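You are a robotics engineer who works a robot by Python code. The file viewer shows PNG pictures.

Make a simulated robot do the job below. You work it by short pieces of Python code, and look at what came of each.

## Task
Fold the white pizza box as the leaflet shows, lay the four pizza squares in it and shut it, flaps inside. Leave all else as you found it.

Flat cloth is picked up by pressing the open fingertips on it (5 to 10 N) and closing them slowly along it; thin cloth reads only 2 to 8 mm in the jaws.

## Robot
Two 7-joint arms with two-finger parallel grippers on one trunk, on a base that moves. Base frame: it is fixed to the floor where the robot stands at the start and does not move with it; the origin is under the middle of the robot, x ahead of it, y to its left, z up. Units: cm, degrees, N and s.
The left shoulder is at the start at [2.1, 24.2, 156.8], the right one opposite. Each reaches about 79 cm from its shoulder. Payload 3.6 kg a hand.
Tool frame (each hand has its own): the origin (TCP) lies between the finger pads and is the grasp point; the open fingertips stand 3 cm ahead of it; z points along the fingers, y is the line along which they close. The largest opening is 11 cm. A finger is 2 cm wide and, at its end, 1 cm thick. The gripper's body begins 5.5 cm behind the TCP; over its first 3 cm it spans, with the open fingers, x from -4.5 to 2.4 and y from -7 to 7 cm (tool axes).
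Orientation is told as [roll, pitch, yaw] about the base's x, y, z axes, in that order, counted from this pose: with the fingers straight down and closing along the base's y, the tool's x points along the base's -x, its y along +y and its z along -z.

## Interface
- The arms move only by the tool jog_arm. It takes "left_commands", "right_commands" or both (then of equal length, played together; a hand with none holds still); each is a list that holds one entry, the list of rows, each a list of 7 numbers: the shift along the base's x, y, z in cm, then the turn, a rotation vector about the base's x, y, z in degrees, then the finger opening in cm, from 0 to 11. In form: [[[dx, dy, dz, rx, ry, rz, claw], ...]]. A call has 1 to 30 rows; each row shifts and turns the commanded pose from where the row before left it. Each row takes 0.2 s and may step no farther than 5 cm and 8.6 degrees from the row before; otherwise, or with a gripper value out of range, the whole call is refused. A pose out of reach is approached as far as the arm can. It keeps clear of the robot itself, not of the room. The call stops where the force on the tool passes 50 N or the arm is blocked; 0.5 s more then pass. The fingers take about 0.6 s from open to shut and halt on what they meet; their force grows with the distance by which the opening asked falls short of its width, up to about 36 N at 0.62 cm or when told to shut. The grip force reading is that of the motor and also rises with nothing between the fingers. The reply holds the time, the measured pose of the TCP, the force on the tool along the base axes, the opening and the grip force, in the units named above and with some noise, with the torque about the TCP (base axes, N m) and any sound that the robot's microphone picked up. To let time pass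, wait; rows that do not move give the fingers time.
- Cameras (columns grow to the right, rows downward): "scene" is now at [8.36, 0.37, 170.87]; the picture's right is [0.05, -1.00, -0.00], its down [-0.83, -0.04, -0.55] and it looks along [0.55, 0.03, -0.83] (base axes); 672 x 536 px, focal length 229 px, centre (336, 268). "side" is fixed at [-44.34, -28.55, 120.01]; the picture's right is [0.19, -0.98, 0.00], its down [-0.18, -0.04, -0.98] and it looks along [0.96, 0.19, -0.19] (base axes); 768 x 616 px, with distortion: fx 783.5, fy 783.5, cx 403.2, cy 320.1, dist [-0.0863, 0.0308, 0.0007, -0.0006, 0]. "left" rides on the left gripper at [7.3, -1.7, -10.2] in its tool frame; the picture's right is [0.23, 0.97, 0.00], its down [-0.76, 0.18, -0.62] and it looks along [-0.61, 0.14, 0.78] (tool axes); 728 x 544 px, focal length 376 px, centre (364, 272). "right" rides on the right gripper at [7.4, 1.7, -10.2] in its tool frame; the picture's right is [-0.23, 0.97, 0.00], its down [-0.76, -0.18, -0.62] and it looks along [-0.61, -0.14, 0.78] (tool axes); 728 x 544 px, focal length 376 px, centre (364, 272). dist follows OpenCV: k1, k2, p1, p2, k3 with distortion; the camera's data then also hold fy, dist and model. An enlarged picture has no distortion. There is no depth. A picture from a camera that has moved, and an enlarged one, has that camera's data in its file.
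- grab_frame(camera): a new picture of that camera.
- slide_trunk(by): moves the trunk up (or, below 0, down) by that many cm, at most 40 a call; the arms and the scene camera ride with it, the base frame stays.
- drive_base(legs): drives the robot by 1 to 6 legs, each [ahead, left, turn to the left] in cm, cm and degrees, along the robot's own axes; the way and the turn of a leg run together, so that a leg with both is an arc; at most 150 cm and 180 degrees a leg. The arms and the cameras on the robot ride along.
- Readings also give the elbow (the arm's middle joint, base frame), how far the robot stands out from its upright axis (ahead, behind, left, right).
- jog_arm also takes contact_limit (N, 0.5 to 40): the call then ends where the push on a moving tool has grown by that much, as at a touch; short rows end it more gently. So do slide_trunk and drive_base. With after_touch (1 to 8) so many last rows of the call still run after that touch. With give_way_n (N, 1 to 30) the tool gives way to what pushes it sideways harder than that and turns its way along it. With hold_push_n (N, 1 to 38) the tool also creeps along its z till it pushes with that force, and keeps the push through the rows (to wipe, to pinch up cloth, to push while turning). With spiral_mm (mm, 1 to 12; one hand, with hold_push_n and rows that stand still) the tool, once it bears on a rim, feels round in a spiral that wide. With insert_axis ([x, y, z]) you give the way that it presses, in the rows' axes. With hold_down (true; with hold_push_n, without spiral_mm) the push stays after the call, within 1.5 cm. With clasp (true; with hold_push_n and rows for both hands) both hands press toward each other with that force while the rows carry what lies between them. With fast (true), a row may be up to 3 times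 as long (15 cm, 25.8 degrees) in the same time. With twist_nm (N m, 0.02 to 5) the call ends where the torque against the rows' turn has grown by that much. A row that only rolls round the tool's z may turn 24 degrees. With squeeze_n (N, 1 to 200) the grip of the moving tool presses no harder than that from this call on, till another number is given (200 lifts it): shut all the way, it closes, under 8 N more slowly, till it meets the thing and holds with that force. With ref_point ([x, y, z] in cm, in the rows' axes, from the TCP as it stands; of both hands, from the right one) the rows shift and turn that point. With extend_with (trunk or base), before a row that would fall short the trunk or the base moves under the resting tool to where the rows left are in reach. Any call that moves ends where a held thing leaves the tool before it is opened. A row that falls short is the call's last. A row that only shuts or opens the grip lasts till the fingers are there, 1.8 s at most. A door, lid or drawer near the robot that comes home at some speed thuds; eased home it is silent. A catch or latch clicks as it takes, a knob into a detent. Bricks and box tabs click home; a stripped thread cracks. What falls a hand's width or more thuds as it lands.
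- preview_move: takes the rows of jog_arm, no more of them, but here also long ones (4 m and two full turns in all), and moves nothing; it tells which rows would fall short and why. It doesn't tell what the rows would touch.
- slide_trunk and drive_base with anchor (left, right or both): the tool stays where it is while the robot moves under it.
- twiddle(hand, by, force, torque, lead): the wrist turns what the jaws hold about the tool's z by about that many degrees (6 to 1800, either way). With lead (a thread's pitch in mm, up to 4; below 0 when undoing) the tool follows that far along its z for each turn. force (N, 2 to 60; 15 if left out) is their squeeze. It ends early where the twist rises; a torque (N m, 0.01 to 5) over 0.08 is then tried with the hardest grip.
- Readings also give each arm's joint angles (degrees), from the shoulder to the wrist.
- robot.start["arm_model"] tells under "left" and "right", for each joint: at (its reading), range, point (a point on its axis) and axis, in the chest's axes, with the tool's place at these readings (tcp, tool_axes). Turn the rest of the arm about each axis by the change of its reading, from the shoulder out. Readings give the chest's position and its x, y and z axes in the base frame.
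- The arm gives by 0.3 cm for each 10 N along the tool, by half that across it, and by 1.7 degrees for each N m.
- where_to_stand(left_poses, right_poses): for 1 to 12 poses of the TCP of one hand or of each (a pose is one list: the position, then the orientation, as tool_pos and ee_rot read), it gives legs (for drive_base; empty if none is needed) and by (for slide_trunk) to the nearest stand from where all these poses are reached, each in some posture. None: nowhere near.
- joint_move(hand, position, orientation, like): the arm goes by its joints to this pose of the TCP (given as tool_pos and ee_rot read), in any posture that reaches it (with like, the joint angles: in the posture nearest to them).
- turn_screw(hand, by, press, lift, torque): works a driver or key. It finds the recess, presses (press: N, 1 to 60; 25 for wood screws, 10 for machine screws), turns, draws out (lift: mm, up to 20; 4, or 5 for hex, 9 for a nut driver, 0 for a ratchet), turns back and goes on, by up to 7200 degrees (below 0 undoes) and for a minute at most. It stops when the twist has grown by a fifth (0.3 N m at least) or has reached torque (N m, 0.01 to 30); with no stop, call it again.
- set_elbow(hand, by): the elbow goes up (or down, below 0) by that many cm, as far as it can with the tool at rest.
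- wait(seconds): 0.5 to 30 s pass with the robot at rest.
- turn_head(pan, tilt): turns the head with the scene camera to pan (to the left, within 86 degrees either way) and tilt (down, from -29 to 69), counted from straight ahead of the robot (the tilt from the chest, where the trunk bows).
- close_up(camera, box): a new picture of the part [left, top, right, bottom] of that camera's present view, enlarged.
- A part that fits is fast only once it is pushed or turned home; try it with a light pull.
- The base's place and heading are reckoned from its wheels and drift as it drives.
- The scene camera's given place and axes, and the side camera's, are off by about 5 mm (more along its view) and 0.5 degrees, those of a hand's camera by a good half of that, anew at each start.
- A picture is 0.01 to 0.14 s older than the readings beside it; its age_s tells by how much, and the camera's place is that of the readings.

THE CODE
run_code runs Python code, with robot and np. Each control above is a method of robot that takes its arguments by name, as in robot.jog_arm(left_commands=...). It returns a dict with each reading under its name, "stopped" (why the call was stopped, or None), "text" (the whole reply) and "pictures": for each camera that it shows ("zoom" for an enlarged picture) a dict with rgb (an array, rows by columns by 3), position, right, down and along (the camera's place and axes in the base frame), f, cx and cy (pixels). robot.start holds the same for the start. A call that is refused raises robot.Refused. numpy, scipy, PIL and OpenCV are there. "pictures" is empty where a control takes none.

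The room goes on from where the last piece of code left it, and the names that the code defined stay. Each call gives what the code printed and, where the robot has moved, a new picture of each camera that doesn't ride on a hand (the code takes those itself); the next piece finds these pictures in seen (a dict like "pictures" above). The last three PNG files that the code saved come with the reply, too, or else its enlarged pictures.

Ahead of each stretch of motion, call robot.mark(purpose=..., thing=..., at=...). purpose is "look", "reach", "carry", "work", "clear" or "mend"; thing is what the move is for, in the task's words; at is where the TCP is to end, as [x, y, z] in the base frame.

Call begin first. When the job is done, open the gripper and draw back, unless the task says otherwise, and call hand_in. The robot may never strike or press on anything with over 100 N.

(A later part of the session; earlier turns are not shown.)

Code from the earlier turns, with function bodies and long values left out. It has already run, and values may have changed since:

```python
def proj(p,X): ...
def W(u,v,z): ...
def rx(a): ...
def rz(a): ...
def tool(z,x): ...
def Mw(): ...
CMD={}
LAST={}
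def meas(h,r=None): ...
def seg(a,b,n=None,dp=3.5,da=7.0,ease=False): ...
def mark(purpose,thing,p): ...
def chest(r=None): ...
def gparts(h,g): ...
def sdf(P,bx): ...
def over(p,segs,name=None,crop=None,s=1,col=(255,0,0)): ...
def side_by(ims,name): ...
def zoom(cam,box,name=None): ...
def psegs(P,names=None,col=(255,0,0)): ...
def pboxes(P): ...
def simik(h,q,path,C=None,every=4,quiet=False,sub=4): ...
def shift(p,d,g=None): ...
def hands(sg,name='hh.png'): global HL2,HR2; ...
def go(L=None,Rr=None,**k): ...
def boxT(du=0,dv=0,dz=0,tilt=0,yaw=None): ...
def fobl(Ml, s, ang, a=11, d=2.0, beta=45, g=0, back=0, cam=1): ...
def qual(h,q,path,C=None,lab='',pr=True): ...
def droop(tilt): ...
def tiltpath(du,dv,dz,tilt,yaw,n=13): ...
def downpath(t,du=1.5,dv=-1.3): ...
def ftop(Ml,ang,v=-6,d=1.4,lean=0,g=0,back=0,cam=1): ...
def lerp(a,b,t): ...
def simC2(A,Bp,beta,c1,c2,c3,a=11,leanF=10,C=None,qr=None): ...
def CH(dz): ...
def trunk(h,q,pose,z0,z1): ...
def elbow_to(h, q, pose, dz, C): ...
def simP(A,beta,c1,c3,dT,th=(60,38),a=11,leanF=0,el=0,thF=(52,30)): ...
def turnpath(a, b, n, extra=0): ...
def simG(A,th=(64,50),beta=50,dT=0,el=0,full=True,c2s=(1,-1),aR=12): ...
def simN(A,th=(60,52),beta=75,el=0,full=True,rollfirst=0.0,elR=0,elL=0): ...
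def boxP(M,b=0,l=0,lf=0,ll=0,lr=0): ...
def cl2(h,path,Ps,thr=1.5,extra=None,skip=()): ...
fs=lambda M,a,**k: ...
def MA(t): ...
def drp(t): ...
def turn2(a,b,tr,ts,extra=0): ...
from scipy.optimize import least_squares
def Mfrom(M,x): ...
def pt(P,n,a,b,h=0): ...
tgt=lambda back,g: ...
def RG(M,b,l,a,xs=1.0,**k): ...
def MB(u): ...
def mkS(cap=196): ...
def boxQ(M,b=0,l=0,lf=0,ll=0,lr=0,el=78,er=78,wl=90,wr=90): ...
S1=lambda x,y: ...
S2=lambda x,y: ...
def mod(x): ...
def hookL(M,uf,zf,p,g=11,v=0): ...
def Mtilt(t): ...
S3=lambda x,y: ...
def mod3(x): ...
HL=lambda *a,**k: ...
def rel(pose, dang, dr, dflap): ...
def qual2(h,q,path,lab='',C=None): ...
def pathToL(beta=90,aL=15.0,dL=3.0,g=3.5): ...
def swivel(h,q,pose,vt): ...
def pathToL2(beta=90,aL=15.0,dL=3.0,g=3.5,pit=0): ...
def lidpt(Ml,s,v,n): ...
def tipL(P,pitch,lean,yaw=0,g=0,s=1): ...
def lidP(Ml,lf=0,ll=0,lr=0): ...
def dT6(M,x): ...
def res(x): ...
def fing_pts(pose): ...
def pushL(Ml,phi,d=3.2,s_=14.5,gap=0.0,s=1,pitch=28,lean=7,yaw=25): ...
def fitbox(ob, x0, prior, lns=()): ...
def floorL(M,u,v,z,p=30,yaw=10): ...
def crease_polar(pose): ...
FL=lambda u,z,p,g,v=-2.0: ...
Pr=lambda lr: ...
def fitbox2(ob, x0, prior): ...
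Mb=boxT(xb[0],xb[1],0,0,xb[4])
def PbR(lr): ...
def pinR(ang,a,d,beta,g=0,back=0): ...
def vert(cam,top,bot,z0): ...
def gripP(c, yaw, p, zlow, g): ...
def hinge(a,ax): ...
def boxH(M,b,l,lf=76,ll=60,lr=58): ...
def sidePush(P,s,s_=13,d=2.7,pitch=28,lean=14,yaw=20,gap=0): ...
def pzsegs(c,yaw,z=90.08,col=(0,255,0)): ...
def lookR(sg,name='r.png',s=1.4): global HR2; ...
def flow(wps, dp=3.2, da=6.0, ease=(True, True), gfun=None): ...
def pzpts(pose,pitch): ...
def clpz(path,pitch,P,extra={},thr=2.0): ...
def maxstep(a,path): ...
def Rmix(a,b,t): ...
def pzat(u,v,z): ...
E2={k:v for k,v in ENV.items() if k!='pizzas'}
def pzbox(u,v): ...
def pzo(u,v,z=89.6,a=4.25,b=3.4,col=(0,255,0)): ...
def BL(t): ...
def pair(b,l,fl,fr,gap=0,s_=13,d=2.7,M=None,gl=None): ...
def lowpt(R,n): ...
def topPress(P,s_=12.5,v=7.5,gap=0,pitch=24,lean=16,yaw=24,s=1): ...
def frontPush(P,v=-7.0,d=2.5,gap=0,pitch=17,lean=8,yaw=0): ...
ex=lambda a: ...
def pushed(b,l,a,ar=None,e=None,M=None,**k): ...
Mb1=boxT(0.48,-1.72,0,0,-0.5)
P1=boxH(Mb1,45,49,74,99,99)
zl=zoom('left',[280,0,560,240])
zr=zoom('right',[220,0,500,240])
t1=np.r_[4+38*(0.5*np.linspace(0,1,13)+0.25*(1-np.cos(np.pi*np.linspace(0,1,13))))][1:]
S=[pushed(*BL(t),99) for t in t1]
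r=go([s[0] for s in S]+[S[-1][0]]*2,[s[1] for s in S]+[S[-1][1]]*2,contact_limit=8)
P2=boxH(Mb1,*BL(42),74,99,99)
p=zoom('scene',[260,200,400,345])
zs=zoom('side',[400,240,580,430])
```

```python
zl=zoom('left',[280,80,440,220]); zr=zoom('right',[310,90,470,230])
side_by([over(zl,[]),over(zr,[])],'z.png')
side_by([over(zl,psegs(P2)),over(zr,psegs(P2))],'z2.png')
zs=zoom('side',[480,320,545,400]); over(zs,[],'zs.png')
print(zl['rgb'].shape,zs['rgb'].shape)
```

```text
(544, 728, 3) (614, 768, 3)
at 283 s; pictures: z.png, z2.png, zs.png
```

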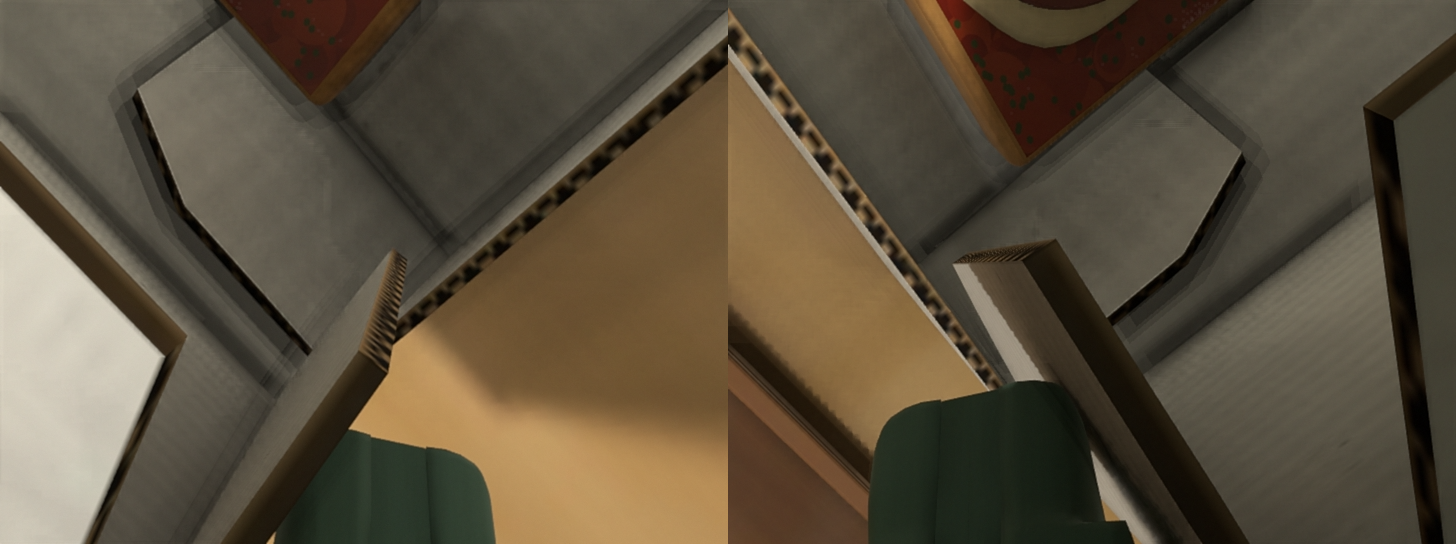

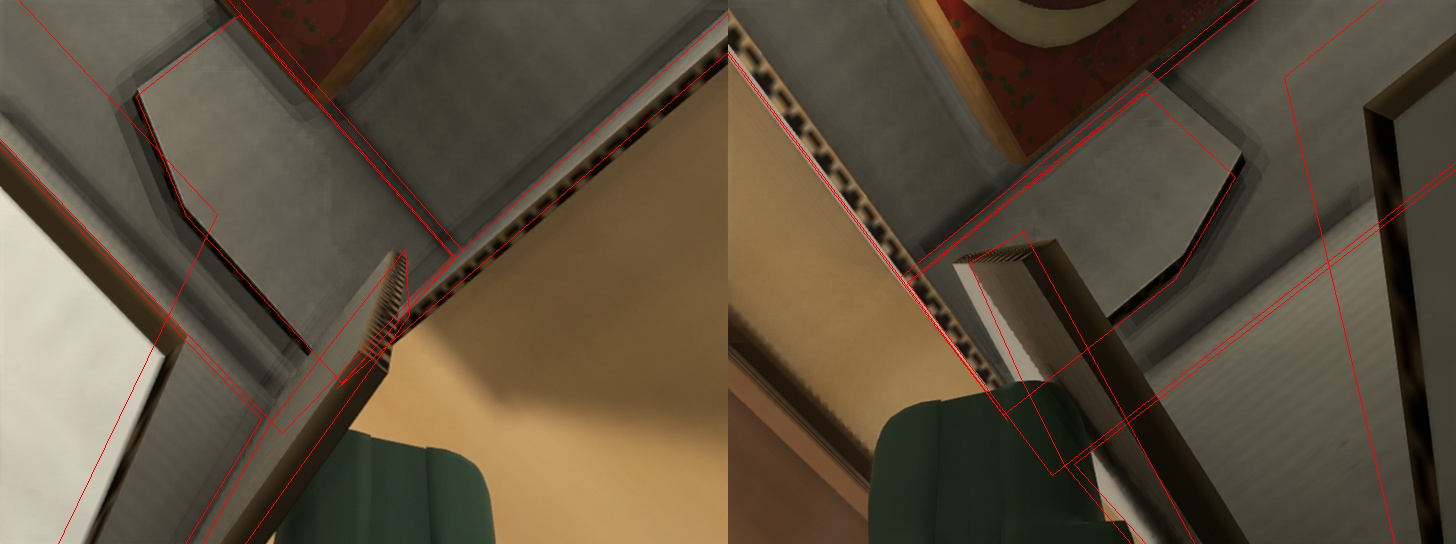

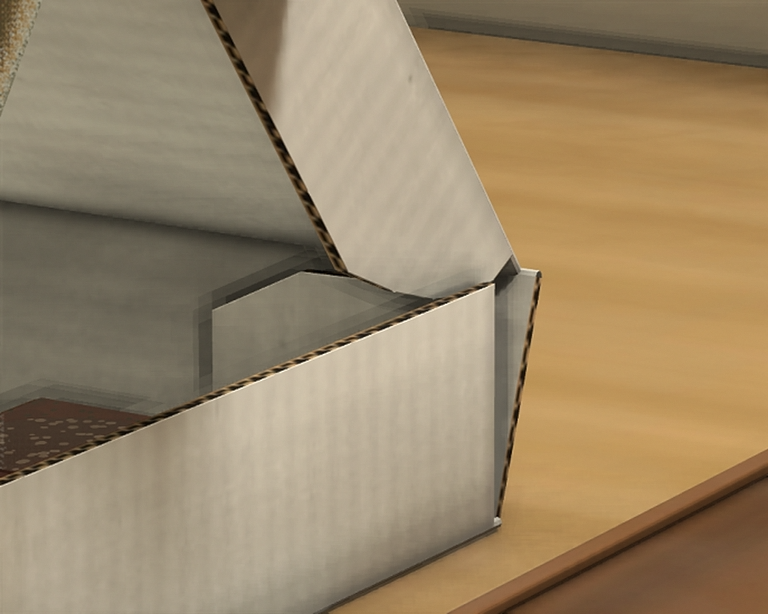

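```python
def fit3(ob,x0,prior,extra=None):
    # x: du,dv,yaw,b,l,lf,ll,lr
    def modl(x): return boxH(boxT(x[0],x[1],0,0,x[2]),*x[3:8])
    def res(x):
        P=modl(x); return np.concatenate([(proj(c_,W(*pt(P,n,*ab)))-np.array(px)/sc)/sg for c_,sc,n,ab,px,sg in ob]+[(x-np.array(x0))/np.array(prior)])
    f=least_squares(res,x0); print('fit',f.x.round(2)); print(' res',f.fun.round(1)); return f.x,modl(f.x)
ob=[(zl,1,'flapL',(16.8,4),(373,362),8),(zl,1,'flapL',(4.9,4),(397,253),6),(zl,1,'earBL',(5.85,3.55),(138,94),10),(zl,1,'earBL',(3.85,4.58),(185,213),10),(zl,1,'flapF',(4,9),(175,347),20),
    (zr,1,'flapR',(16.8,-4),(312,251),8),(zr,1,'flapR',(4.9,-4),(234,262),6),(zr,1,'earBR',(5.85,-3.55),(515,155),10),(zr,1,'earBR',(3.85,-4.58),(457,260),10),(zr,1,'flapF',(4,-9),(652,114),20),
    (p,1.4,'front',(-5,11.3),(190,552),2),(p,1.4,'flapF',(4,9),(220,336),3),(p,1.4,'flapF',(4,-9),(609,419),3),(p,1.4,'lid',(0,10.65),(331,241),3),(p,1.4,'lid',(19,10.65),(220,258),3)]
x3,P3=fit3(ob,[0.48,-1.72,-0.5,70,62,74,99,99],[1,1,2,10,10,10,5,5])
side_by([over(zl,psegs(P3)),over(zr,psegs(P3))],'z2.png'); over(p,psegs(P3),'s.png',s=1.4); over(zs,psegs(P3),'zs.png')
```

```text
fit [  0.19  -1.47  -0.93  67.04  63.65  70.14 101.23  96.31]
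 res [ 0.5 -1.   0.7 -0.1  0.9 -0.2  1.1  0.1 -0.4 -1.   0.1  0.3  0.2 -0.1 -0.8  0.7 -1.2  0.4  0.3 -0.2 -0.2 -1.2  0.4 -0.4 -0.8 -0.4  0.9 -0.4 -1.4
 -3.3 -0.3  0.2 -0.2 -0.3  0.2 -0.4  0.4 -0.5]
at 283 s; pictures: z2.png, s.png, zs.png
```

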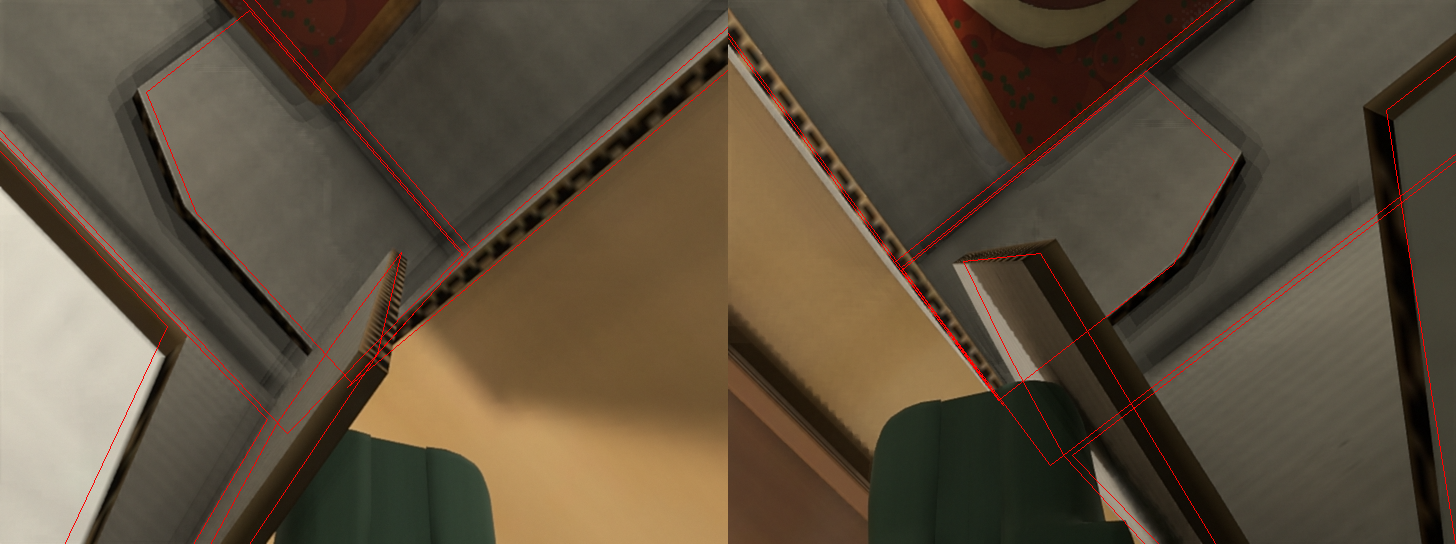

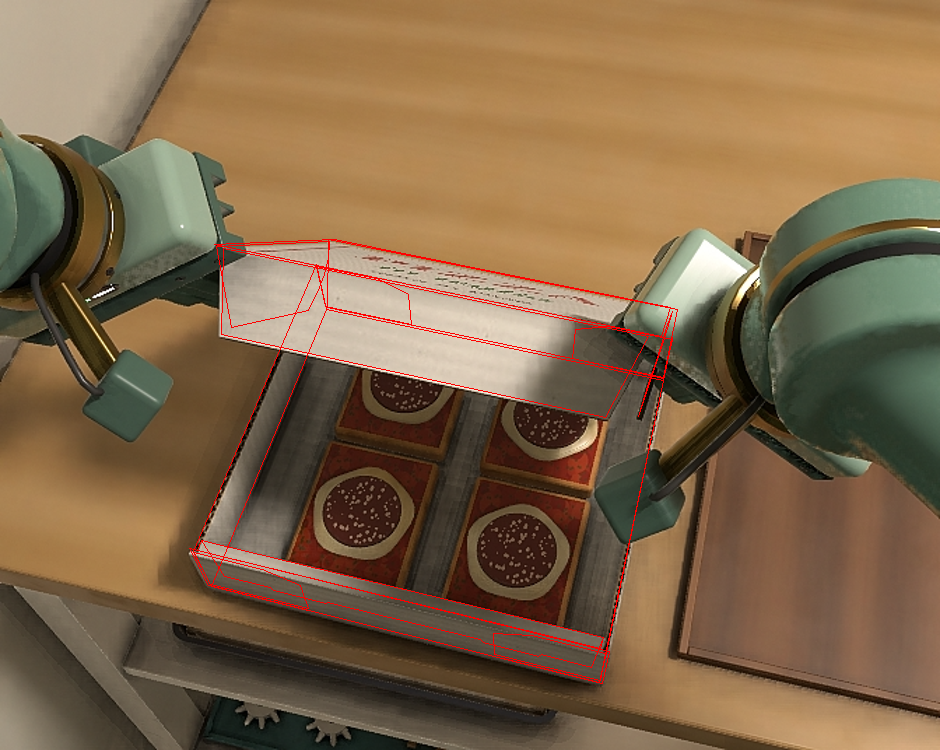

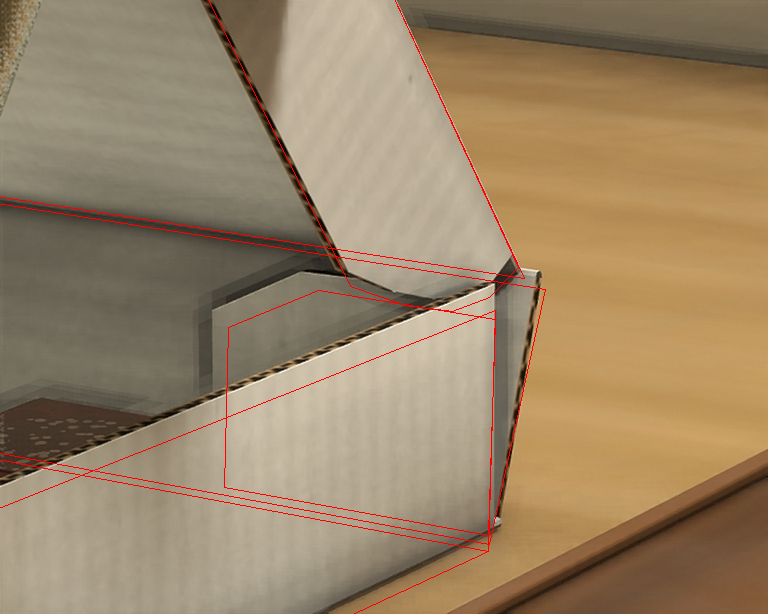

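```python
for h,s in (('left',1),('right',-1)):
    p_,R_=meas(h); c_=p_+R_@[1,-s,3]; Tf=P3['flapL' if s>0 else 'flapR'][0]; print(h,(np.linalg.inv(Tf)@[*c_,1])[:3].round(2))
edge=np.array([[0.6,0],[0.9,1],[1.7,2],[3.1,3],[4.9,4],[16.8,4]])
E_=np.vstack([np.linspace(edge[i],edge[i+1],60) for i in range(5)])
def earclear(b,th,zt=4.73,u0=19.65,u1=19.95):
    hu,hz=19.8+5.05*np.cos(np.radians(b)),0.15+5.05*np.sin(np.radians(b)); t=np.radians(th); d=E_[:,1]*np.sin(np.radians(99))
    u=hu-E_[:,0]*np.sin(t)-d*np.cos(t); z=hz+E_[:,0]*np.cos(t)-d*np.sin(t)
    dx=np.maximum(u0-u,0)+np.maximum(u-u1,0)*0; dz=z-zt
    return np.min(np.where((dx>0)|(dz>0),np.hypot(dx,np.maximum(dz,0)),np.maximum(dz,-(u-u0))))
from scipy.optimize import brentq
for zt,u0 in ((4.73,19.8),(4.73,19.5),(4.85,19.8),(4.85,19.5),(4.95,19.6)):
    out=[]
    for th in (35,41,45,50,55,60,65,70,75,80,90):
        try: out.append(round(brentq(lambda b:earclear(b,th,zt,u0),50,100),1))
        except Exception: out.append(None)
    print(zt,u0,out)
def need(b,th,k=0.0038,s_=13,d=2.7,Wl=0.3):
    t=np.radians(th); l=th+90-b; h=0.0505*np.array([np.cos(np.radians(b)),np.sin(np.radians(b))])
    r1=np.array([-s_*np.sin(t)-d*np.cos(t),s_*np.cos(t)-d*np.sin(t)])/100; r0=r1+h; g1=-0.105*np.sin(t)
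    M1=k*(l-49)+Wl*g1; M0=k*(b-45)+Wl*(g1+h[0])
    return np.linalg.solve([[-r1[1],r1[0]],[-r0[1],r0[0]]],[M1,M0])
for b,th in ((68,41),(73,41),(76,45),(78,50),(80,55),(82,60),(84,65),(85,70),(86,73)): 
    F=need(b,th); print(b,th,F.round(2),'friction avail',round(0.5*(4.2-F[1]),2))
print(LAST['text'][:1500])
```

```text
left [13.07  2.78  0.13]
right [12.95 -2.7   0.04]
4.73 19.8 [60.8, 65.0, 68.4, 72.0, 74.8, 76.3, 77.5, 78.5, 79.5, 80.3, 81.7]
4.73 19.5 [60.8, 65.3, 69.2, 73.3, 76.7, 79.2, 80.4, 81.6, 82.6, 83.5, 85.0]
4.85 19.8 [63.8, 68.2, 71.5, 74.8, 76.3, 77.5, 78.6, 79.5, 80.2, 80.9, 82.1]
4.85 19.5 [63.8, 68.5, 72.4, 76.3, 79.0, 80.4, 81.5, 82.6, 83.5, 84.2, 85.4]
4.95 19.6 [66.4, 71.4, 75.0, 77.8, 79.3, 80.4, 81.4, 82.3, 83.1, 83.7, 84.6]
68 41 [-0.75  0.26] friction avail 1.97
73 41 [-1.32  0.88] friction avail 1.66
76 45 [-1.49  0.84] friction avail 1.68
78 50 [-1.48  0.58] friction avail 1.81
80 55 [-1.45  0.33] friction avail 1.93
82 60 [-1.4  0.1] friction avail 2.05
84 65 [-1.33 -0.11] friction avail 2.16
85 70 [-1.12 -0.36] friction avail 2.28
86 73 [-1.04 -0.48] friction avail 2.34
time: 282.8
left_tool_pos: [69.63, 0.48, 103.44]
left_ee_rot: [-27.3, -18.9, 7.6]
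left_contact_force: [0.8, 2.2, 1.4]
left_mean force: [2.23, 3.24, 1.69]
left_moment: [0.03, -0.06, 0.03]
left_grip_width: 0.0
left_grip_force: 25.4
left_joint angles: [11.2, 7.0, -7.0, 113.7, 59.0, -111.6, 68.6]
left_elbow: [39.59, 19.23, 106.75]
right_tool_pos: [59.47, -22.02, 103.5]
right_ee_rot: [23.8, -17.7, -47.0]
right_contact_force: [-0.9, -3.3, 2.4]
right_mean force: [-0.23, -3.86, 2.47]
right_moment: [-0.06, -0.01, -0.02]
right_grip_width: 0.0
right_grip_force: 27.6
right_joint angles: [22.2, 18.2, -44.1, 117.8, 51.8, -111.8, 116.5]
right_elbow: [28.99, -39.4, 109.32]
left joints allow a turn about the tool's z of: [270.0, -40.0]
right joints allow a turn about the tool's z of: [80.0, -350.0]
trunk travel left (down, up): [-48.3, 28.0]
robot x, y, heading: [21.42, -4.63, -14.4]
stands out: [47.3, 32.3, 33.0, 39.0]
chest position: [22.92, -5.15, 136.93]
chest axes: [[0.9674, -0.251, -0.0338], [0.2512, 0.9679, 0.0], [0.0327, -0.0085, 0.9994]]
head pan, tilt: [3.1, 56.6]
stops so far: 1
at 283 s; pictures: none, as the robot has not moved
```

```python
TB=np.array([(41,68),(41.5,71),(43,73.8),(45.5,76),(50,78.8),(55,81),(60,82.6),(65,84),(70,85),(73,85.5),(80,86.5)])
M3=boxT(0.19,-1.72,0,0,-0.8)
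def at(th,M=None,b=None):
    b=np.interp(th,*TB.T) if b is None else b
    return pushed(b,th+90-b,99,M=M3 if M is None else M,s_=13.0,d=2.74)
a0=at(41); print('model now',a0[0][0],a0[1][0],'cmd',CMD['left'][0],CMD['right'][0])
S=[at(t) for t in (41.5,43,45.5,48,50.5,53,55,56)]
print(np.round([s[1][0] for s in S],2))
qual2('left',LAST['left_joint angles'],[s[0] for s in S],'L')
def mf():
    for h in ('left','right'):
        if h+'_mean force' in r: print(h,'mean F',(Mw().T@np.array(r[h+'_mean force'])).round(2))
mark('work','lid',S[-1][1][0])
r=go([s[0] for s in S]+[S[-1][0]]*2,[s[1] for s in S]+[S[-1][1]]*2,contact_limit=6); mf()
P4=boxH(boxT(0.19,-1.47,0,0,-0.93),81.3,64.7,70,100,98)
hands(psegs(P4))
p=zoom('scene',[260,200,400,345]); over(p,psegs(P4),'s.png',s=1.4)
zs=zoom('side',[400,240,580,430]); over(zs,psegs(P4),'zs.png')
```

```text
model now [  2.11   9.38 103.33] [  2.26 -15.13 103.48] cmd [  2.11   9.36 103.22] [  2.34 -15.16 103.37]
[[  1.94 -15.12 103.47]
 [  1.5  -15.12 103.27]
 [  0.99 -15.11 102.84]
 [  0.56 -15.1  102.37]
 [  0.15 -15.1  101.89]
 [ -0.2  -15.09 101.39]
 [ -0.47 -15.09 100.98]
 [ -0.58 -15.09 100.77]]
L l 8 min [   4    7   -7  114   56 -112   65] max [  11    8   -7  116   59 -105   69] end [   4    8   -7  116   56 -105   65] bend 87 91 reach 37.5 elb [-37  14 106] vmax 14 zmin 106
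        elbow-body min 28.9
t 285.2 stopped: None
L p [ -0.73   9.52 100.88] err [0.   0.1  0.26] 0.5 z [ 0.49 -0.24 -0.84] x [-0.8  -0.51 -0.32] F [-0.52 -0.79  0.6 ] M [-0.01 -0.   -0.01] g 0.0 25.6
   q [   4.    8.   -7.  116.   57. -106.   65.] elbow [-37.1  13.8 106.1]
R p [ -0.63 -15.07 100.86] err [-0.04  0.02  0.09] 0.2 z [ 0.4   0.27 -0.87] x [-0.88  0.36 -0.3 ] F [0.29 0.8  0.5 ] M [-0.01  0.    0.01] g 0.0 27.7
   q [  18.   20.  -48.  119.   46. -107.  117.] elbow [-20.2 -45.1 108.5]
  | left joints allow a turn about the tool's z of: [270.0, -40.0]
  | right joints allow a turn about the tool's z of: [80.0, -360.0]
  | stops so far: 1
left mean F [-0.29  0.27  0.15]
right mean F [ 0.34  0.03 -0.03]
at 285 s; pictures: scene, side, hh.png, s.png, zs.png
```

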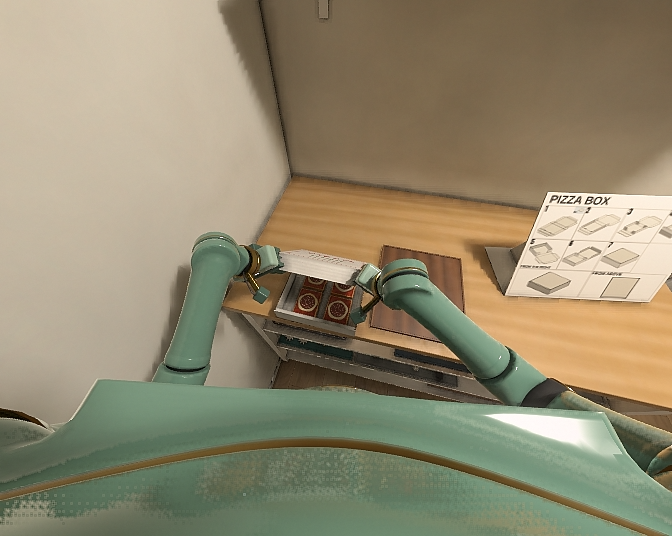

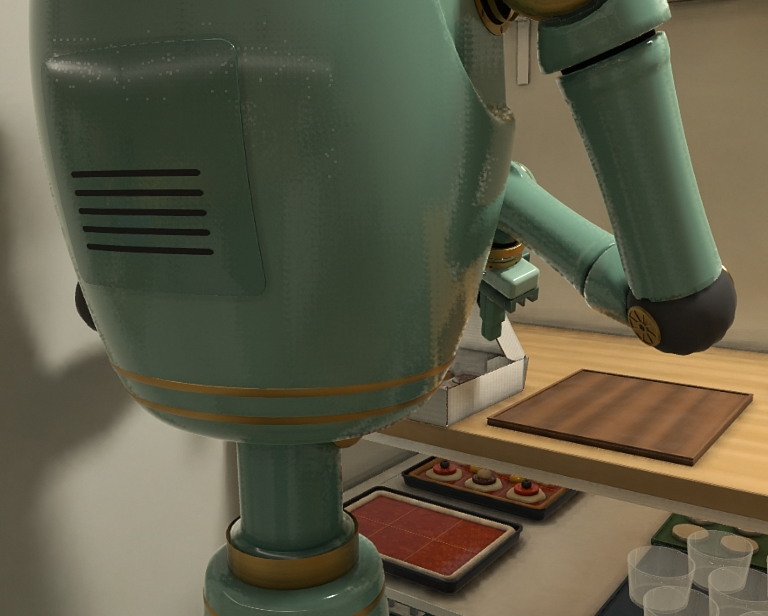

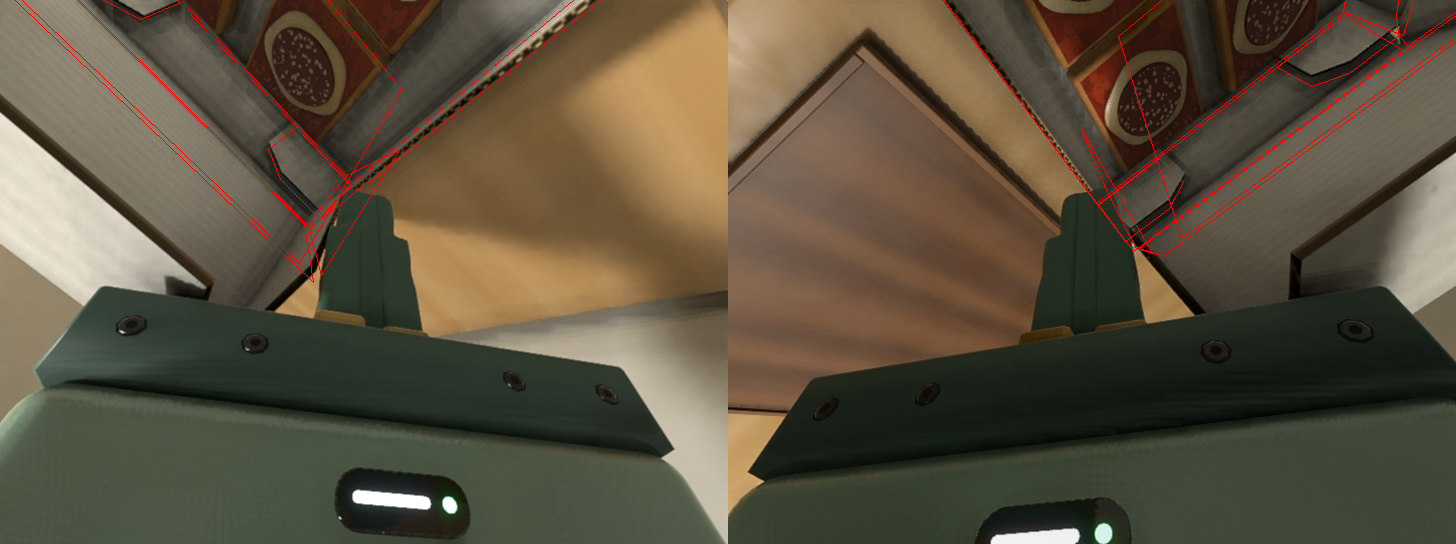

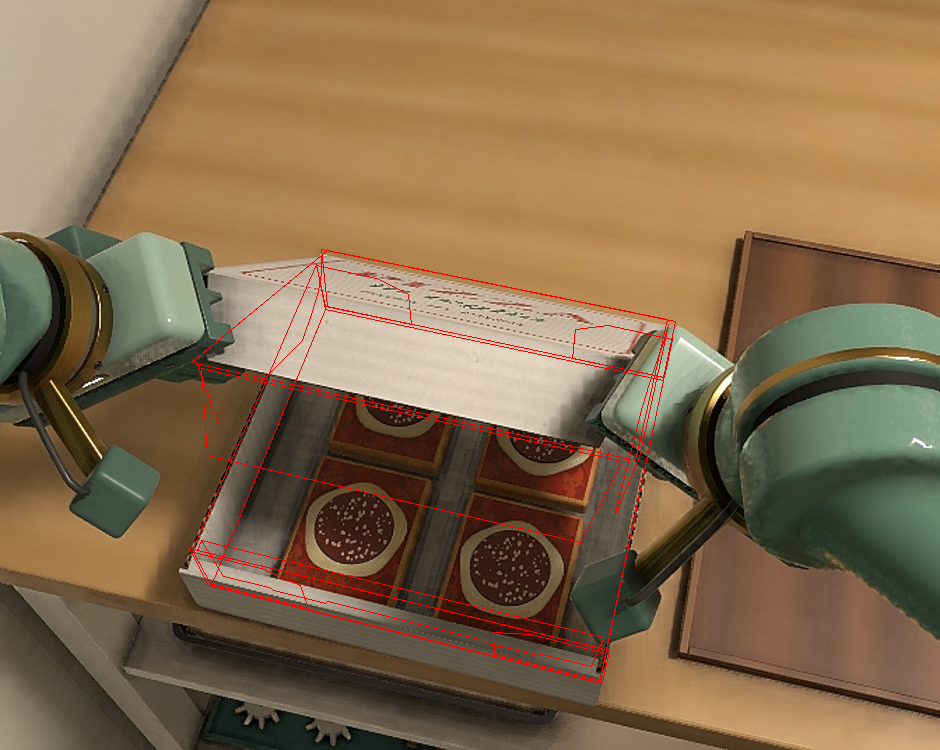

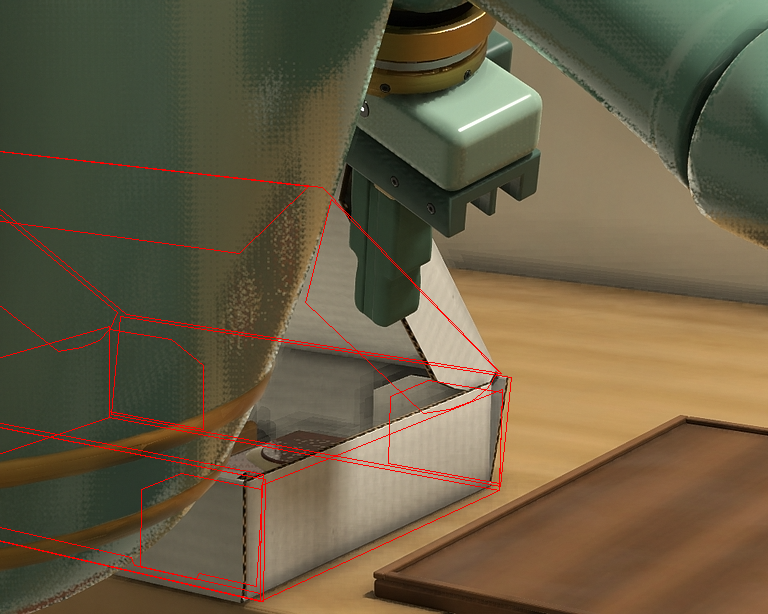

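```python
zl=zoom('left',[200,120,440,320]); zr=zoom('right',[330,130,570,330])
side_by([over(zl,[]),over(zr,[])],'z.png')
zs=zoom('side',[470,310,545,400]); over(zs,[],'zs.png')
zr2=zoom('right',[600,0,728,100]); over(zr2,[],'z2.png')
```

```text
at 285 s; pictures: z.png, zs.png, z2.png
```

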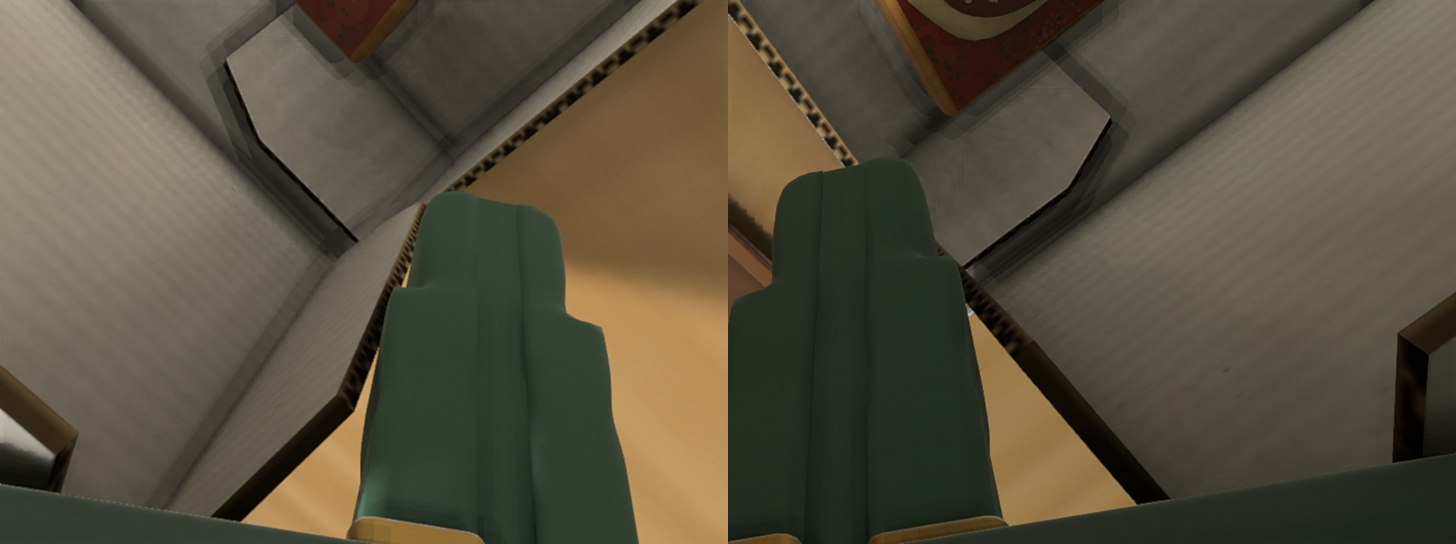

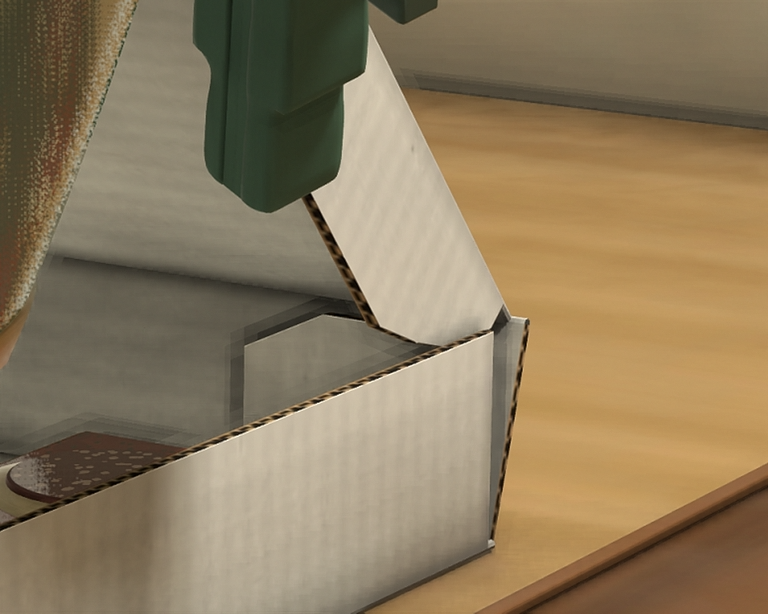

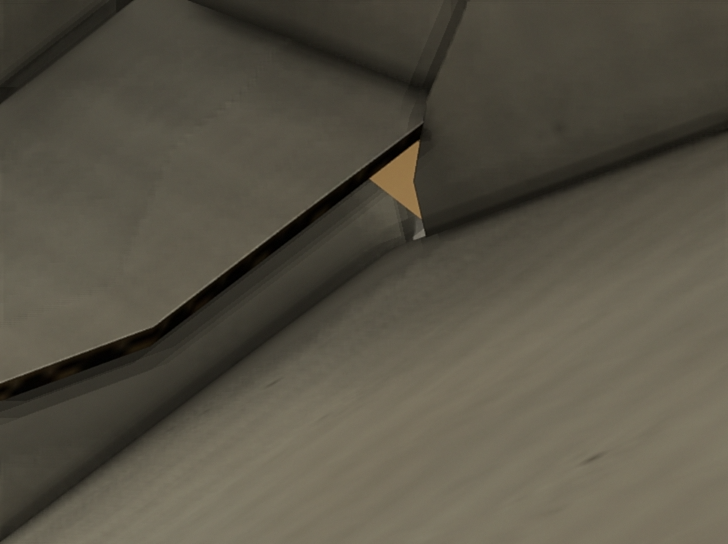

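```python
ob=[(zl,1,'flapL',(16.8,4),(347,402),6),(zl,1,'flapL',(4.9,4),(423,203),6),(zl,1,'earBL',(5.85,3.55),(226,62),8),(zl,1,'earBL',(3.85,4.58),(258,140),8),(zl,1,'flapF',(4,9),(65,440),15),
    (zr,1,'flapR',(16.8,-4),(295,348),8),(zr,1,'earBR',(5.85,-3.55),(383,120),8),(zr,1,'earBR',(3.85,-4.58),(343,190),8),(zr,1,'flapF',(4,-9),(684,345),15),
    (p,1.4,'front',(-5,11.3),(179,570),2),(p,1.4,'front',(-5,-11.3),(601,675),3),(p,1.4,'lid',(0,10.65),(326,252),3),(p,1.4,'lid',(19,10.65),(212,272),3)]
x5,P5=fit3(ob,[-0.5,-1.4,-0.9,68,62,70,85,85],[1,1,2,10,10,10,5,5])
side_by([over(zl,psegs(P5)),over(zr,psegs(P5))],'z2.png'); over(p,psegs(P5),'s.png',s=1.4); over(zs,psegs(P5),'zs.png')
for h in ('left','right'): cl2(h,[[*meas(h),0]],[P5],3.0,E2)
print([ (j['range']) for j in robot.start['arm_model']['right']['joints']] if 'joints' in robot.start['arm_model']['right'] else robot.start['arm_model']['right'].keys())
```

```text
fit [-0.92 -1.41 -1.   67.38 64.07 69.32 91.85 89.08]
 res [-0.1 -0.1  0.7  0.3  1.6 -0.3  1.9  0.5 -0.6  1.1 -0.5 -0.3 -1.5 -0.3 -1.7 -0.  -1.4 -0.1  0.4 -1.1  0.8 -0.7  0.6  0.1 -2.1 -1.2 -0.4 -0.  -0.
 -0.1  0.2 -0.1  1.4  0.8]
left near {('f+', 'flapL'): (1.22, 0), ('f+', 'flapF'): (2.82, 0), ('f-', 'flapL'): (0.18, 0), ('f-', 'flapF'): (1.52, 0), ('body', 'lid'): (0.96, 0), ('body', 'flapL'): (1.59, 0), ('body', 'flapF'): (0.27, 0)}
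right near {('f+', 'lid'): (2.78, 0), ('f+', 'flapR'): (0.12, 0), ('f+', 'flapF'): (2.26, 0), ('f-', 'flapR'): (1.09, 0), ('body', 'lid'): (0.62, 0), ('body', 'flapR'): (1.23, 0), ('body', 'flapF'): (0.35, 0)}
dict_keys(['at', 'range', 'point', 'axis', 'slides', 'tcp', 'tool_axes'])
at 285 s; pictures: z2.png, s.png, zs.png
```

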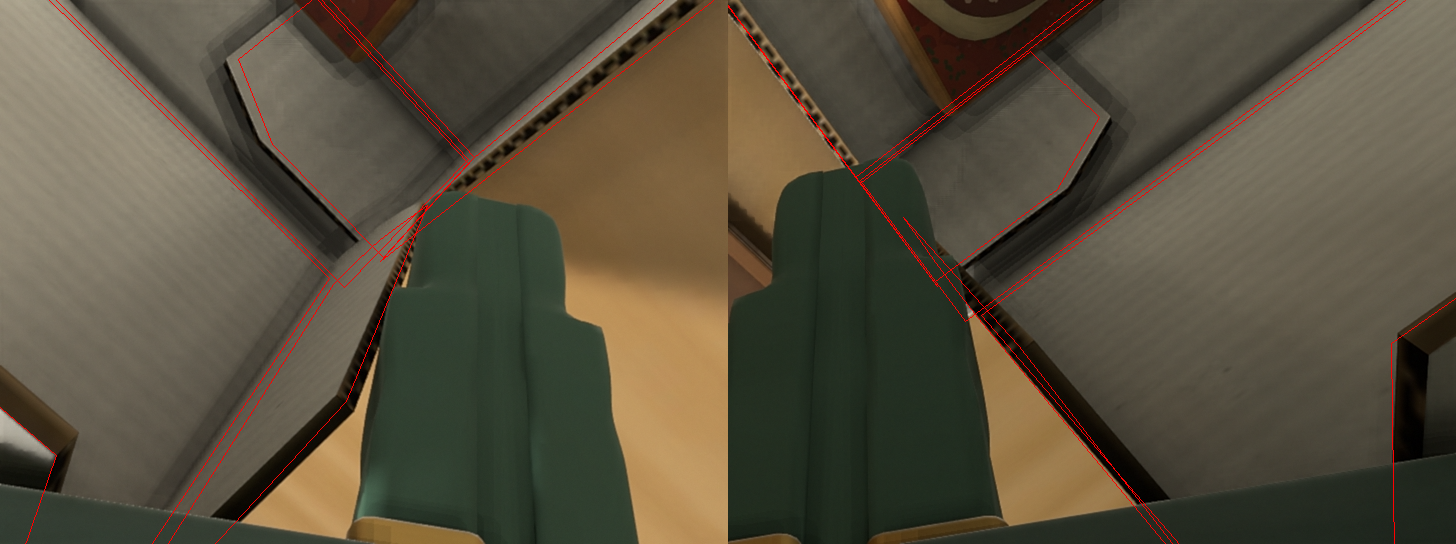

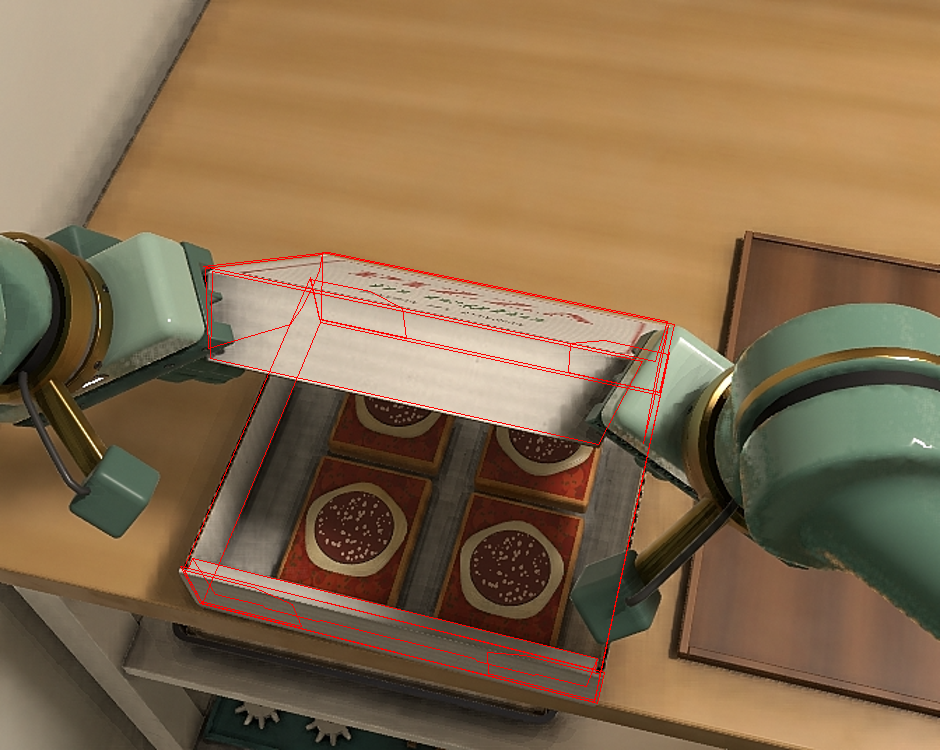

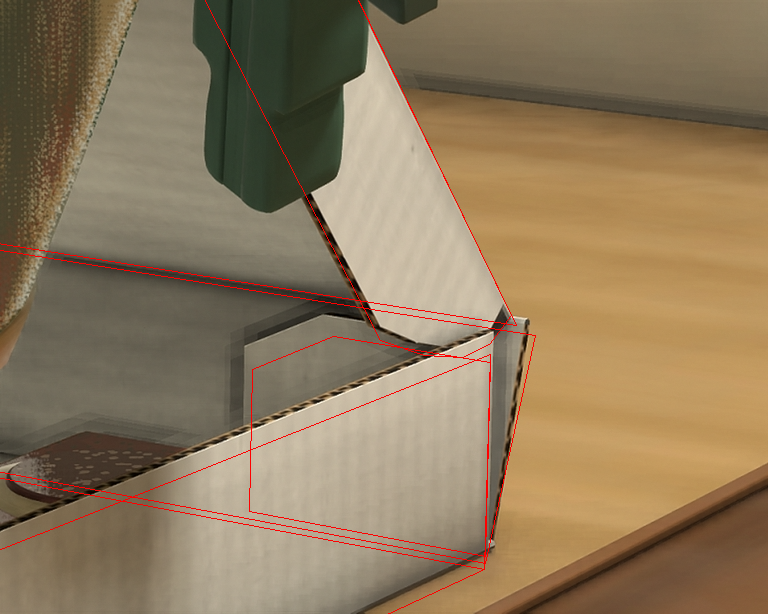

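```python
print(robot.start['arm_model']['right']['range'])
M5=boxT(x5[0],x5[1],0,0,x5[2])
def Rr_(pitch,lean,yaw):   # yaw about the vertical for the camera's side (+: camera to the right), then tilt
    z=rx(lean)@np.array([np.sin(np.radians(pitch)),0,-np.cos(np.radians(pitch))]); return tool(z,rz(yaw)@[-1,0,0])
def onlid(P,s_,v,R,gap=0):
    Tl=P['lid'][0]; return [(Tl@[s_,v,-0.15-gap,1])[:3]-R@lowpt(R,Tl[:3,2]),R,0]
def mind(h,pose,P,parts,skip=()):
    env=pboxes(P); G=gparts(h,pose[2]); return min(sdf(G[n]@pose[1].T+pose[0],b_).min() for n in parts for en,b_ in env.items() if en not in skip)
qR=np.array(LAST['right_joint angles']); qL=np.array(LAST['left_joint angles'])
for v in (-3,-6):
  for pitch,lean,yaw in [(0,0,90),(0,10,70),(5,15,50),(5,25,45),(10,25,45),(10,35,45),(0,20,30),(-5,15,40),(5,30,70),(15,40,60),(10,35,90)]:
    R=Rr_(pitch,lean,yaw); q=onlid(P5,2.5,v,R); o_=simik('right',qR,seg(CMD['right'],q),quiet=True)[-1]
    print(v,(pitch,lean,yaw),'clear body/cam/wrist',[round(mind('right',q,P5,[n]),1) for n in ('body','cam','wrist')],o_[0].round(),o_[1].round())
```

```text
[[-66.0, 170.0], [-23.0, 147.0], [-147.0, 147.0], [2.0, 144.0], [-164.0, 164.0], [-164.0, 164.0], [-172.0, 172.0]]
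-3 (0, 0, 90) clear body/cam/wrist [np.float64(1.9), np.float64(6.1), np.float64(7.5)] [  59.   -5.  -62.   45.   79. -104.   -4.] [ -7. -29. 121.]
-3 (0, 10, 70) clear body/cam/wrist [np.float64(1.8), np.float64(3.5), np.float64(6.8)] [ 56.  -1. -58.  51.  78. -96.  11.] [ -7. -31. 120.]
-3 (5, 15, 50) clear body/cam/wrist [np.float64(1.5), np.float64(0.2), np.float64(5.4)] [ 51.   4. -57.  63.  73. -92.  33.] [ -7. -34. 118.]
-3 (5, 25, 45) clear body/cam/wrist [np.float64(1.8), np.float64(0.2), np.float64(5.0)] [ 47.   9. -54.  68.  75. -82.  32.] [ -8. -37. 116.]
-3 (10, 25, 45) clear body/cam/wrist [np.float64(0.9), np.float64(-0.1), np.float64(3.7)] [ 46.  12. -57.  73.  69. -78.  36.] [ -9. -38. 116.]
-3 (10, 35, 45) clear body/cam/wrist [np.float64(0.8), np.float64(-0.0), np.float64(3.1)] [ 44.  16. -57.  75.  72. -66.  30.] [ -9. -41. 115.]
-3 (0, 20, 30) clear body/cam/wrist [np.float64(3.4), np.float64(0.1), np.float64(6.6)] [ 49.   4. -50.  60.  77. -92.  46.] [ -8. -34. 117.]
-3 (-5, 15, 40) clear body/cam/wrist [np.float64(3.6), np.float64(1.8), np.float64(7.7)] [ 54.  -2. -50.  47.  80. -97.  35.] [ -7. -31. 119.]
-3 (5, 30, 70) clear body/cam/wrist [np.float64(0.4), np.float64(2.3), np.float64(4.4)] [ 49.  13. -60.  69.  80. -73.   4.] [ -8. -39. 117.]
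-3 (15, 40, 60) clear body/cam/wrist [np.float64(-0.1), np.float64(1.4), np.float64(1.8)] [ 47.  22. -68.  80.  67. -50.  15.] [ -9. -44. 116.]
-3 (10, 35, 90) clear body/cam/wrist [np.float64(-0.1), np.float64(3.5), np.float64(3.6)] [ 53.  19. -74.  76.  76. -56. -18.] [ -7. -42. 119.]
-6 (0, 0, 90) clear body/cam/wrist [np.float64(1.9), np.float64(6.6), np.float64(7.5)] [  57.    1.  -62.   55.   81. -107.   -1.] [ -6. -32. 120.]
-6 (0, 10, 70) clear body/cam/wrist [np.float64(1.8), np.float64(4.6), np.float64(6.8)] [ 54.   4. -58.  59.  80. -99.  13.] [ -7. -34. 119.]
-6 (5, 15, 50) clear body/cam/wrist [np.float64(1.5), np.float64(2.2), np.float64(5.4)] [ 49.   9. -56.  69.  74. -93.  33.] [ -8. -37. 117.]
-6 (5, 25, 45) clear body/cam/wrist [np.float64(1.8), np.float64(2.4), np.float64(5.1)] [ 45.  14. -53.  73.  77. -83.  32.] [ -9. -40. 116.]
-6 (10, 25, 45) clear body/cam/wrist [np.float64(0.9), np.float64(1.6), np.float64(3.9)] [ 45.  16. -56.  78.  70. -79.  35.] [ -9. -41. 115.]
-6 (10, 35, 45) clear body/cam/wrist [np.float64(0.8), np.float64(2.7), np.float64(4.2)] [ 42.  21. -55.  79.  74. -66.  28.] [-10. -44. 115.]
-6 (0, 20, 30) clear body/cam/wrist [np.float64(3.4), np.float64(1.4), np.float64(6.6)] [ 47.   9. -49.  66.  79. -94.  47.] [ -8. -37. 116.]
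-6 (-5, 15, 40) clear body/cam/wrist [np.float64(3.6), np.float64(3.0), np.float64(7.7)] [  52.    4.  -50.   55.   83. -100.   37.] [ -7. -34. 118.]
-6 (5, 30, 70) clear body/cam/wrist [np.float64(0.4), np.float64(4.7), np.float64(5.5)] [ 48.  18. -59.  74.  81. -73.   3.] [ -8. -42. 117.]
-6 (15, 40, 60) clear body/cam/wrist [np.float64(-0.1), np.float64(4.4), np.float64(4.1)] [ 45.  26. -67.  84.  69. -50.  13.] [ -9. -46. 116.]
-6 (10, 35, 90) clear body/cam/wrist [np.float64(-0.1), np.float64(6.4), np.float64(4.6)] [ 52.  24. -73.  81.  78. -56. -20.] [ -7. -45. 119.]
at 285 s; pictures: none, as the robot has not moved
```

```python
def Rl_(pitch,lean,yaw):   # yaw about the vertical (+: camera to the right); lean + = hand displaced to the left
    z=rx(-lean)@np.array([np.sin(np.radians(pitch)),0,-np.cos(np.radians(pitch))]); return tool(z,rz(yaw)@[-1,0,0])
def blocker(M,v,z,R,g,gap=0):
    C=np.array([[i,j*(g/2+k),3.] for i in (-1,1) for j in (-1,1) for k in (0,1)])@R.T
    tipc=R@[0,0,3]; c=(M@[-0.3-gap,v,z,1])[:3]; lead=(C@M[:3,0]).max()-tipc@M[:3,0]
    return [c-lead*M[:3,0]-tipc,R,g]
cL=[CMD['left'][0],CMD['left'][1],0]
for v,g,pitch,lean,yaw in [(-1,10,20,0,-1),(-1,10,28,0,-1),(0,10,15,0,-1),(-1,10,20,6,1),(-4,0,20,15,30),(-4,0,25,20,10),(-4,0,15,10,30),(-2,0,20,16,30)]:
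    R=Rl_(pitch,lean,yaw); q=blocker(M5,v,3.2,R,g)
    pp=flow([cL,shift(cL,[-3,0.5,0]),[np.array([-10,6,99.5]),Rmix(cL[1],R,0.6),g*0.6],shift(q,[-1.2,0,2]),q])
    print((v,g,pitch,lean,yaw),q[0].round(1)); qual2('left',qL,pp,'  ')
    X=np.vstack(list(gparts('left',g).values()))@q[1].T+q[0]; dd=np.hypot(X[:,0]+39.2,X[:,1]+15.2); print('      hand-body axis',dd.min().round(1),X[dd.argmin()].round(1))
print(chest())
```

```text
(-1, 10, 20, 0, -1) [-11.5  -3.4  94.1]
   l 11 min [  -8    6  -40  118   27 -119   62] max [   2   12   -5  131   58 -106   65] end [  -5    7  -40  119   27 -111   64] bend 87 96 reach 36.0 elb [-42  11 106] vmax 14 zmin 106
        elbow-body min 25.5
      hand-body axis 15.7 [-25.9  -6.9 103.4]
(-1, 10, 28, 0, -1) [-11.8  -3.4  93.9]
   l 11 min [ -13    8  -41  118   14 -106   57] max [  2  12  -5 132  58 -97  65] end [-10   9 -41 120  14 -97  59] bend 81 87 reach 36.0 elb [-45  11 106] vmax 14 zmin 106
        elbow-body min 26.8
      hand-body axis 13.5 [-27.6  -8.3 112.7]
(0, 10, 15, 0, -1) [-11.3  -2.4  94.2]
   l 11 min [  -6    5  -38  118   36 -127   65] max [   3   11   -5  130   58 -106   68] end [  -2    7  -38  118   36 -119   67] bend 87 101 reach 36.1 elb [-41  11 106] vmax 14 zmin 106
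        elbow-body min 25.3
      hand-body axis 17.1 [-24.8  -5.9 104.7]
(-1, 10, 20, 6, 1) [-11.7  -3.1  94.1]
   l 10 min [ -10    7  -35  118   31 -115   61] max [   2   12   -5  131   58 -106   65] end [  -8    8  -35  120   31 -106   61] bend 87 93 reach 36.0 elb [-44  11 106] vmax 14 zmin 106
        elbow-body min 26.1
      hand-body axis 16.1 [-26.   -6.  103.7]
(-4, 0, 20, 15, 30) [-11.9  -5.6  94. ]
   l 10 min [ -16   -2  -28  118   31 -112   65] max [   2   10   -5  131   58 -100   79] end [ -14   -1  -28  120   31 -100   77] bend 82 91 reach 36.0 elb [-46   6 106] vmax 14 zmin 106
        elbow-body min 22.0
      hand-body axis 15.9 [-25.1  -7.8 104.6]
(-4, 0, 25, 20, 10) [-11.9  -5.5  93.9]
   l 10 min [ -18    3  -27  118   31 -106   55] max [  3  11  -5 131  58 -87  65] end [-16   4 -27 121  31 -87  55] bend 73 87 reach 36.0 elb [-48   8 106] vmax 14 zmin 106
        elbow-body min 24.9
      hand-body axis 14.9 [-26.3  -7.7 103.5]
(-4, 0, 15, 10, 30) [-11.7  -5.9  94.2]
   l 10 min [ -11   -3  -31  118   34 -122   65] max [   2   10   -5  130   58 -106   87] end [  -9   -2  -31  118   34 -111   86] bend 87 98 reach 36.2 elb [-43   6 106] vmax 14 zmin 106
        elbow-body min 20.8
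      hand-body axis 16.5 [-24.   -8.8 105.6]
(-2, 0, 20, 16, 30) [-11.9  -3.6  94. ]
   l 10 min [ -16    0  -24  118   35 -112   65] max [   3   10   -5  131   58 -100   77] end [ -14    1  -24  121   35 -100   75] bend 82 91 reach 36.1 elb [-46   7 106] vmax 14 zmin 106
        elbow-body min 23.1
      hand-body axis 17.0 [-24.5  -6.6 105.1]
(array([-37.97, -15.09, 136.88]), array([[ 0.98, -0.18,  0.03],
       [ 0.18,  0.98,  0.01],
       [-0.03,  0.  ,  1.  ]]))
at 285 s; pictures: none, as the robot has not moved
```

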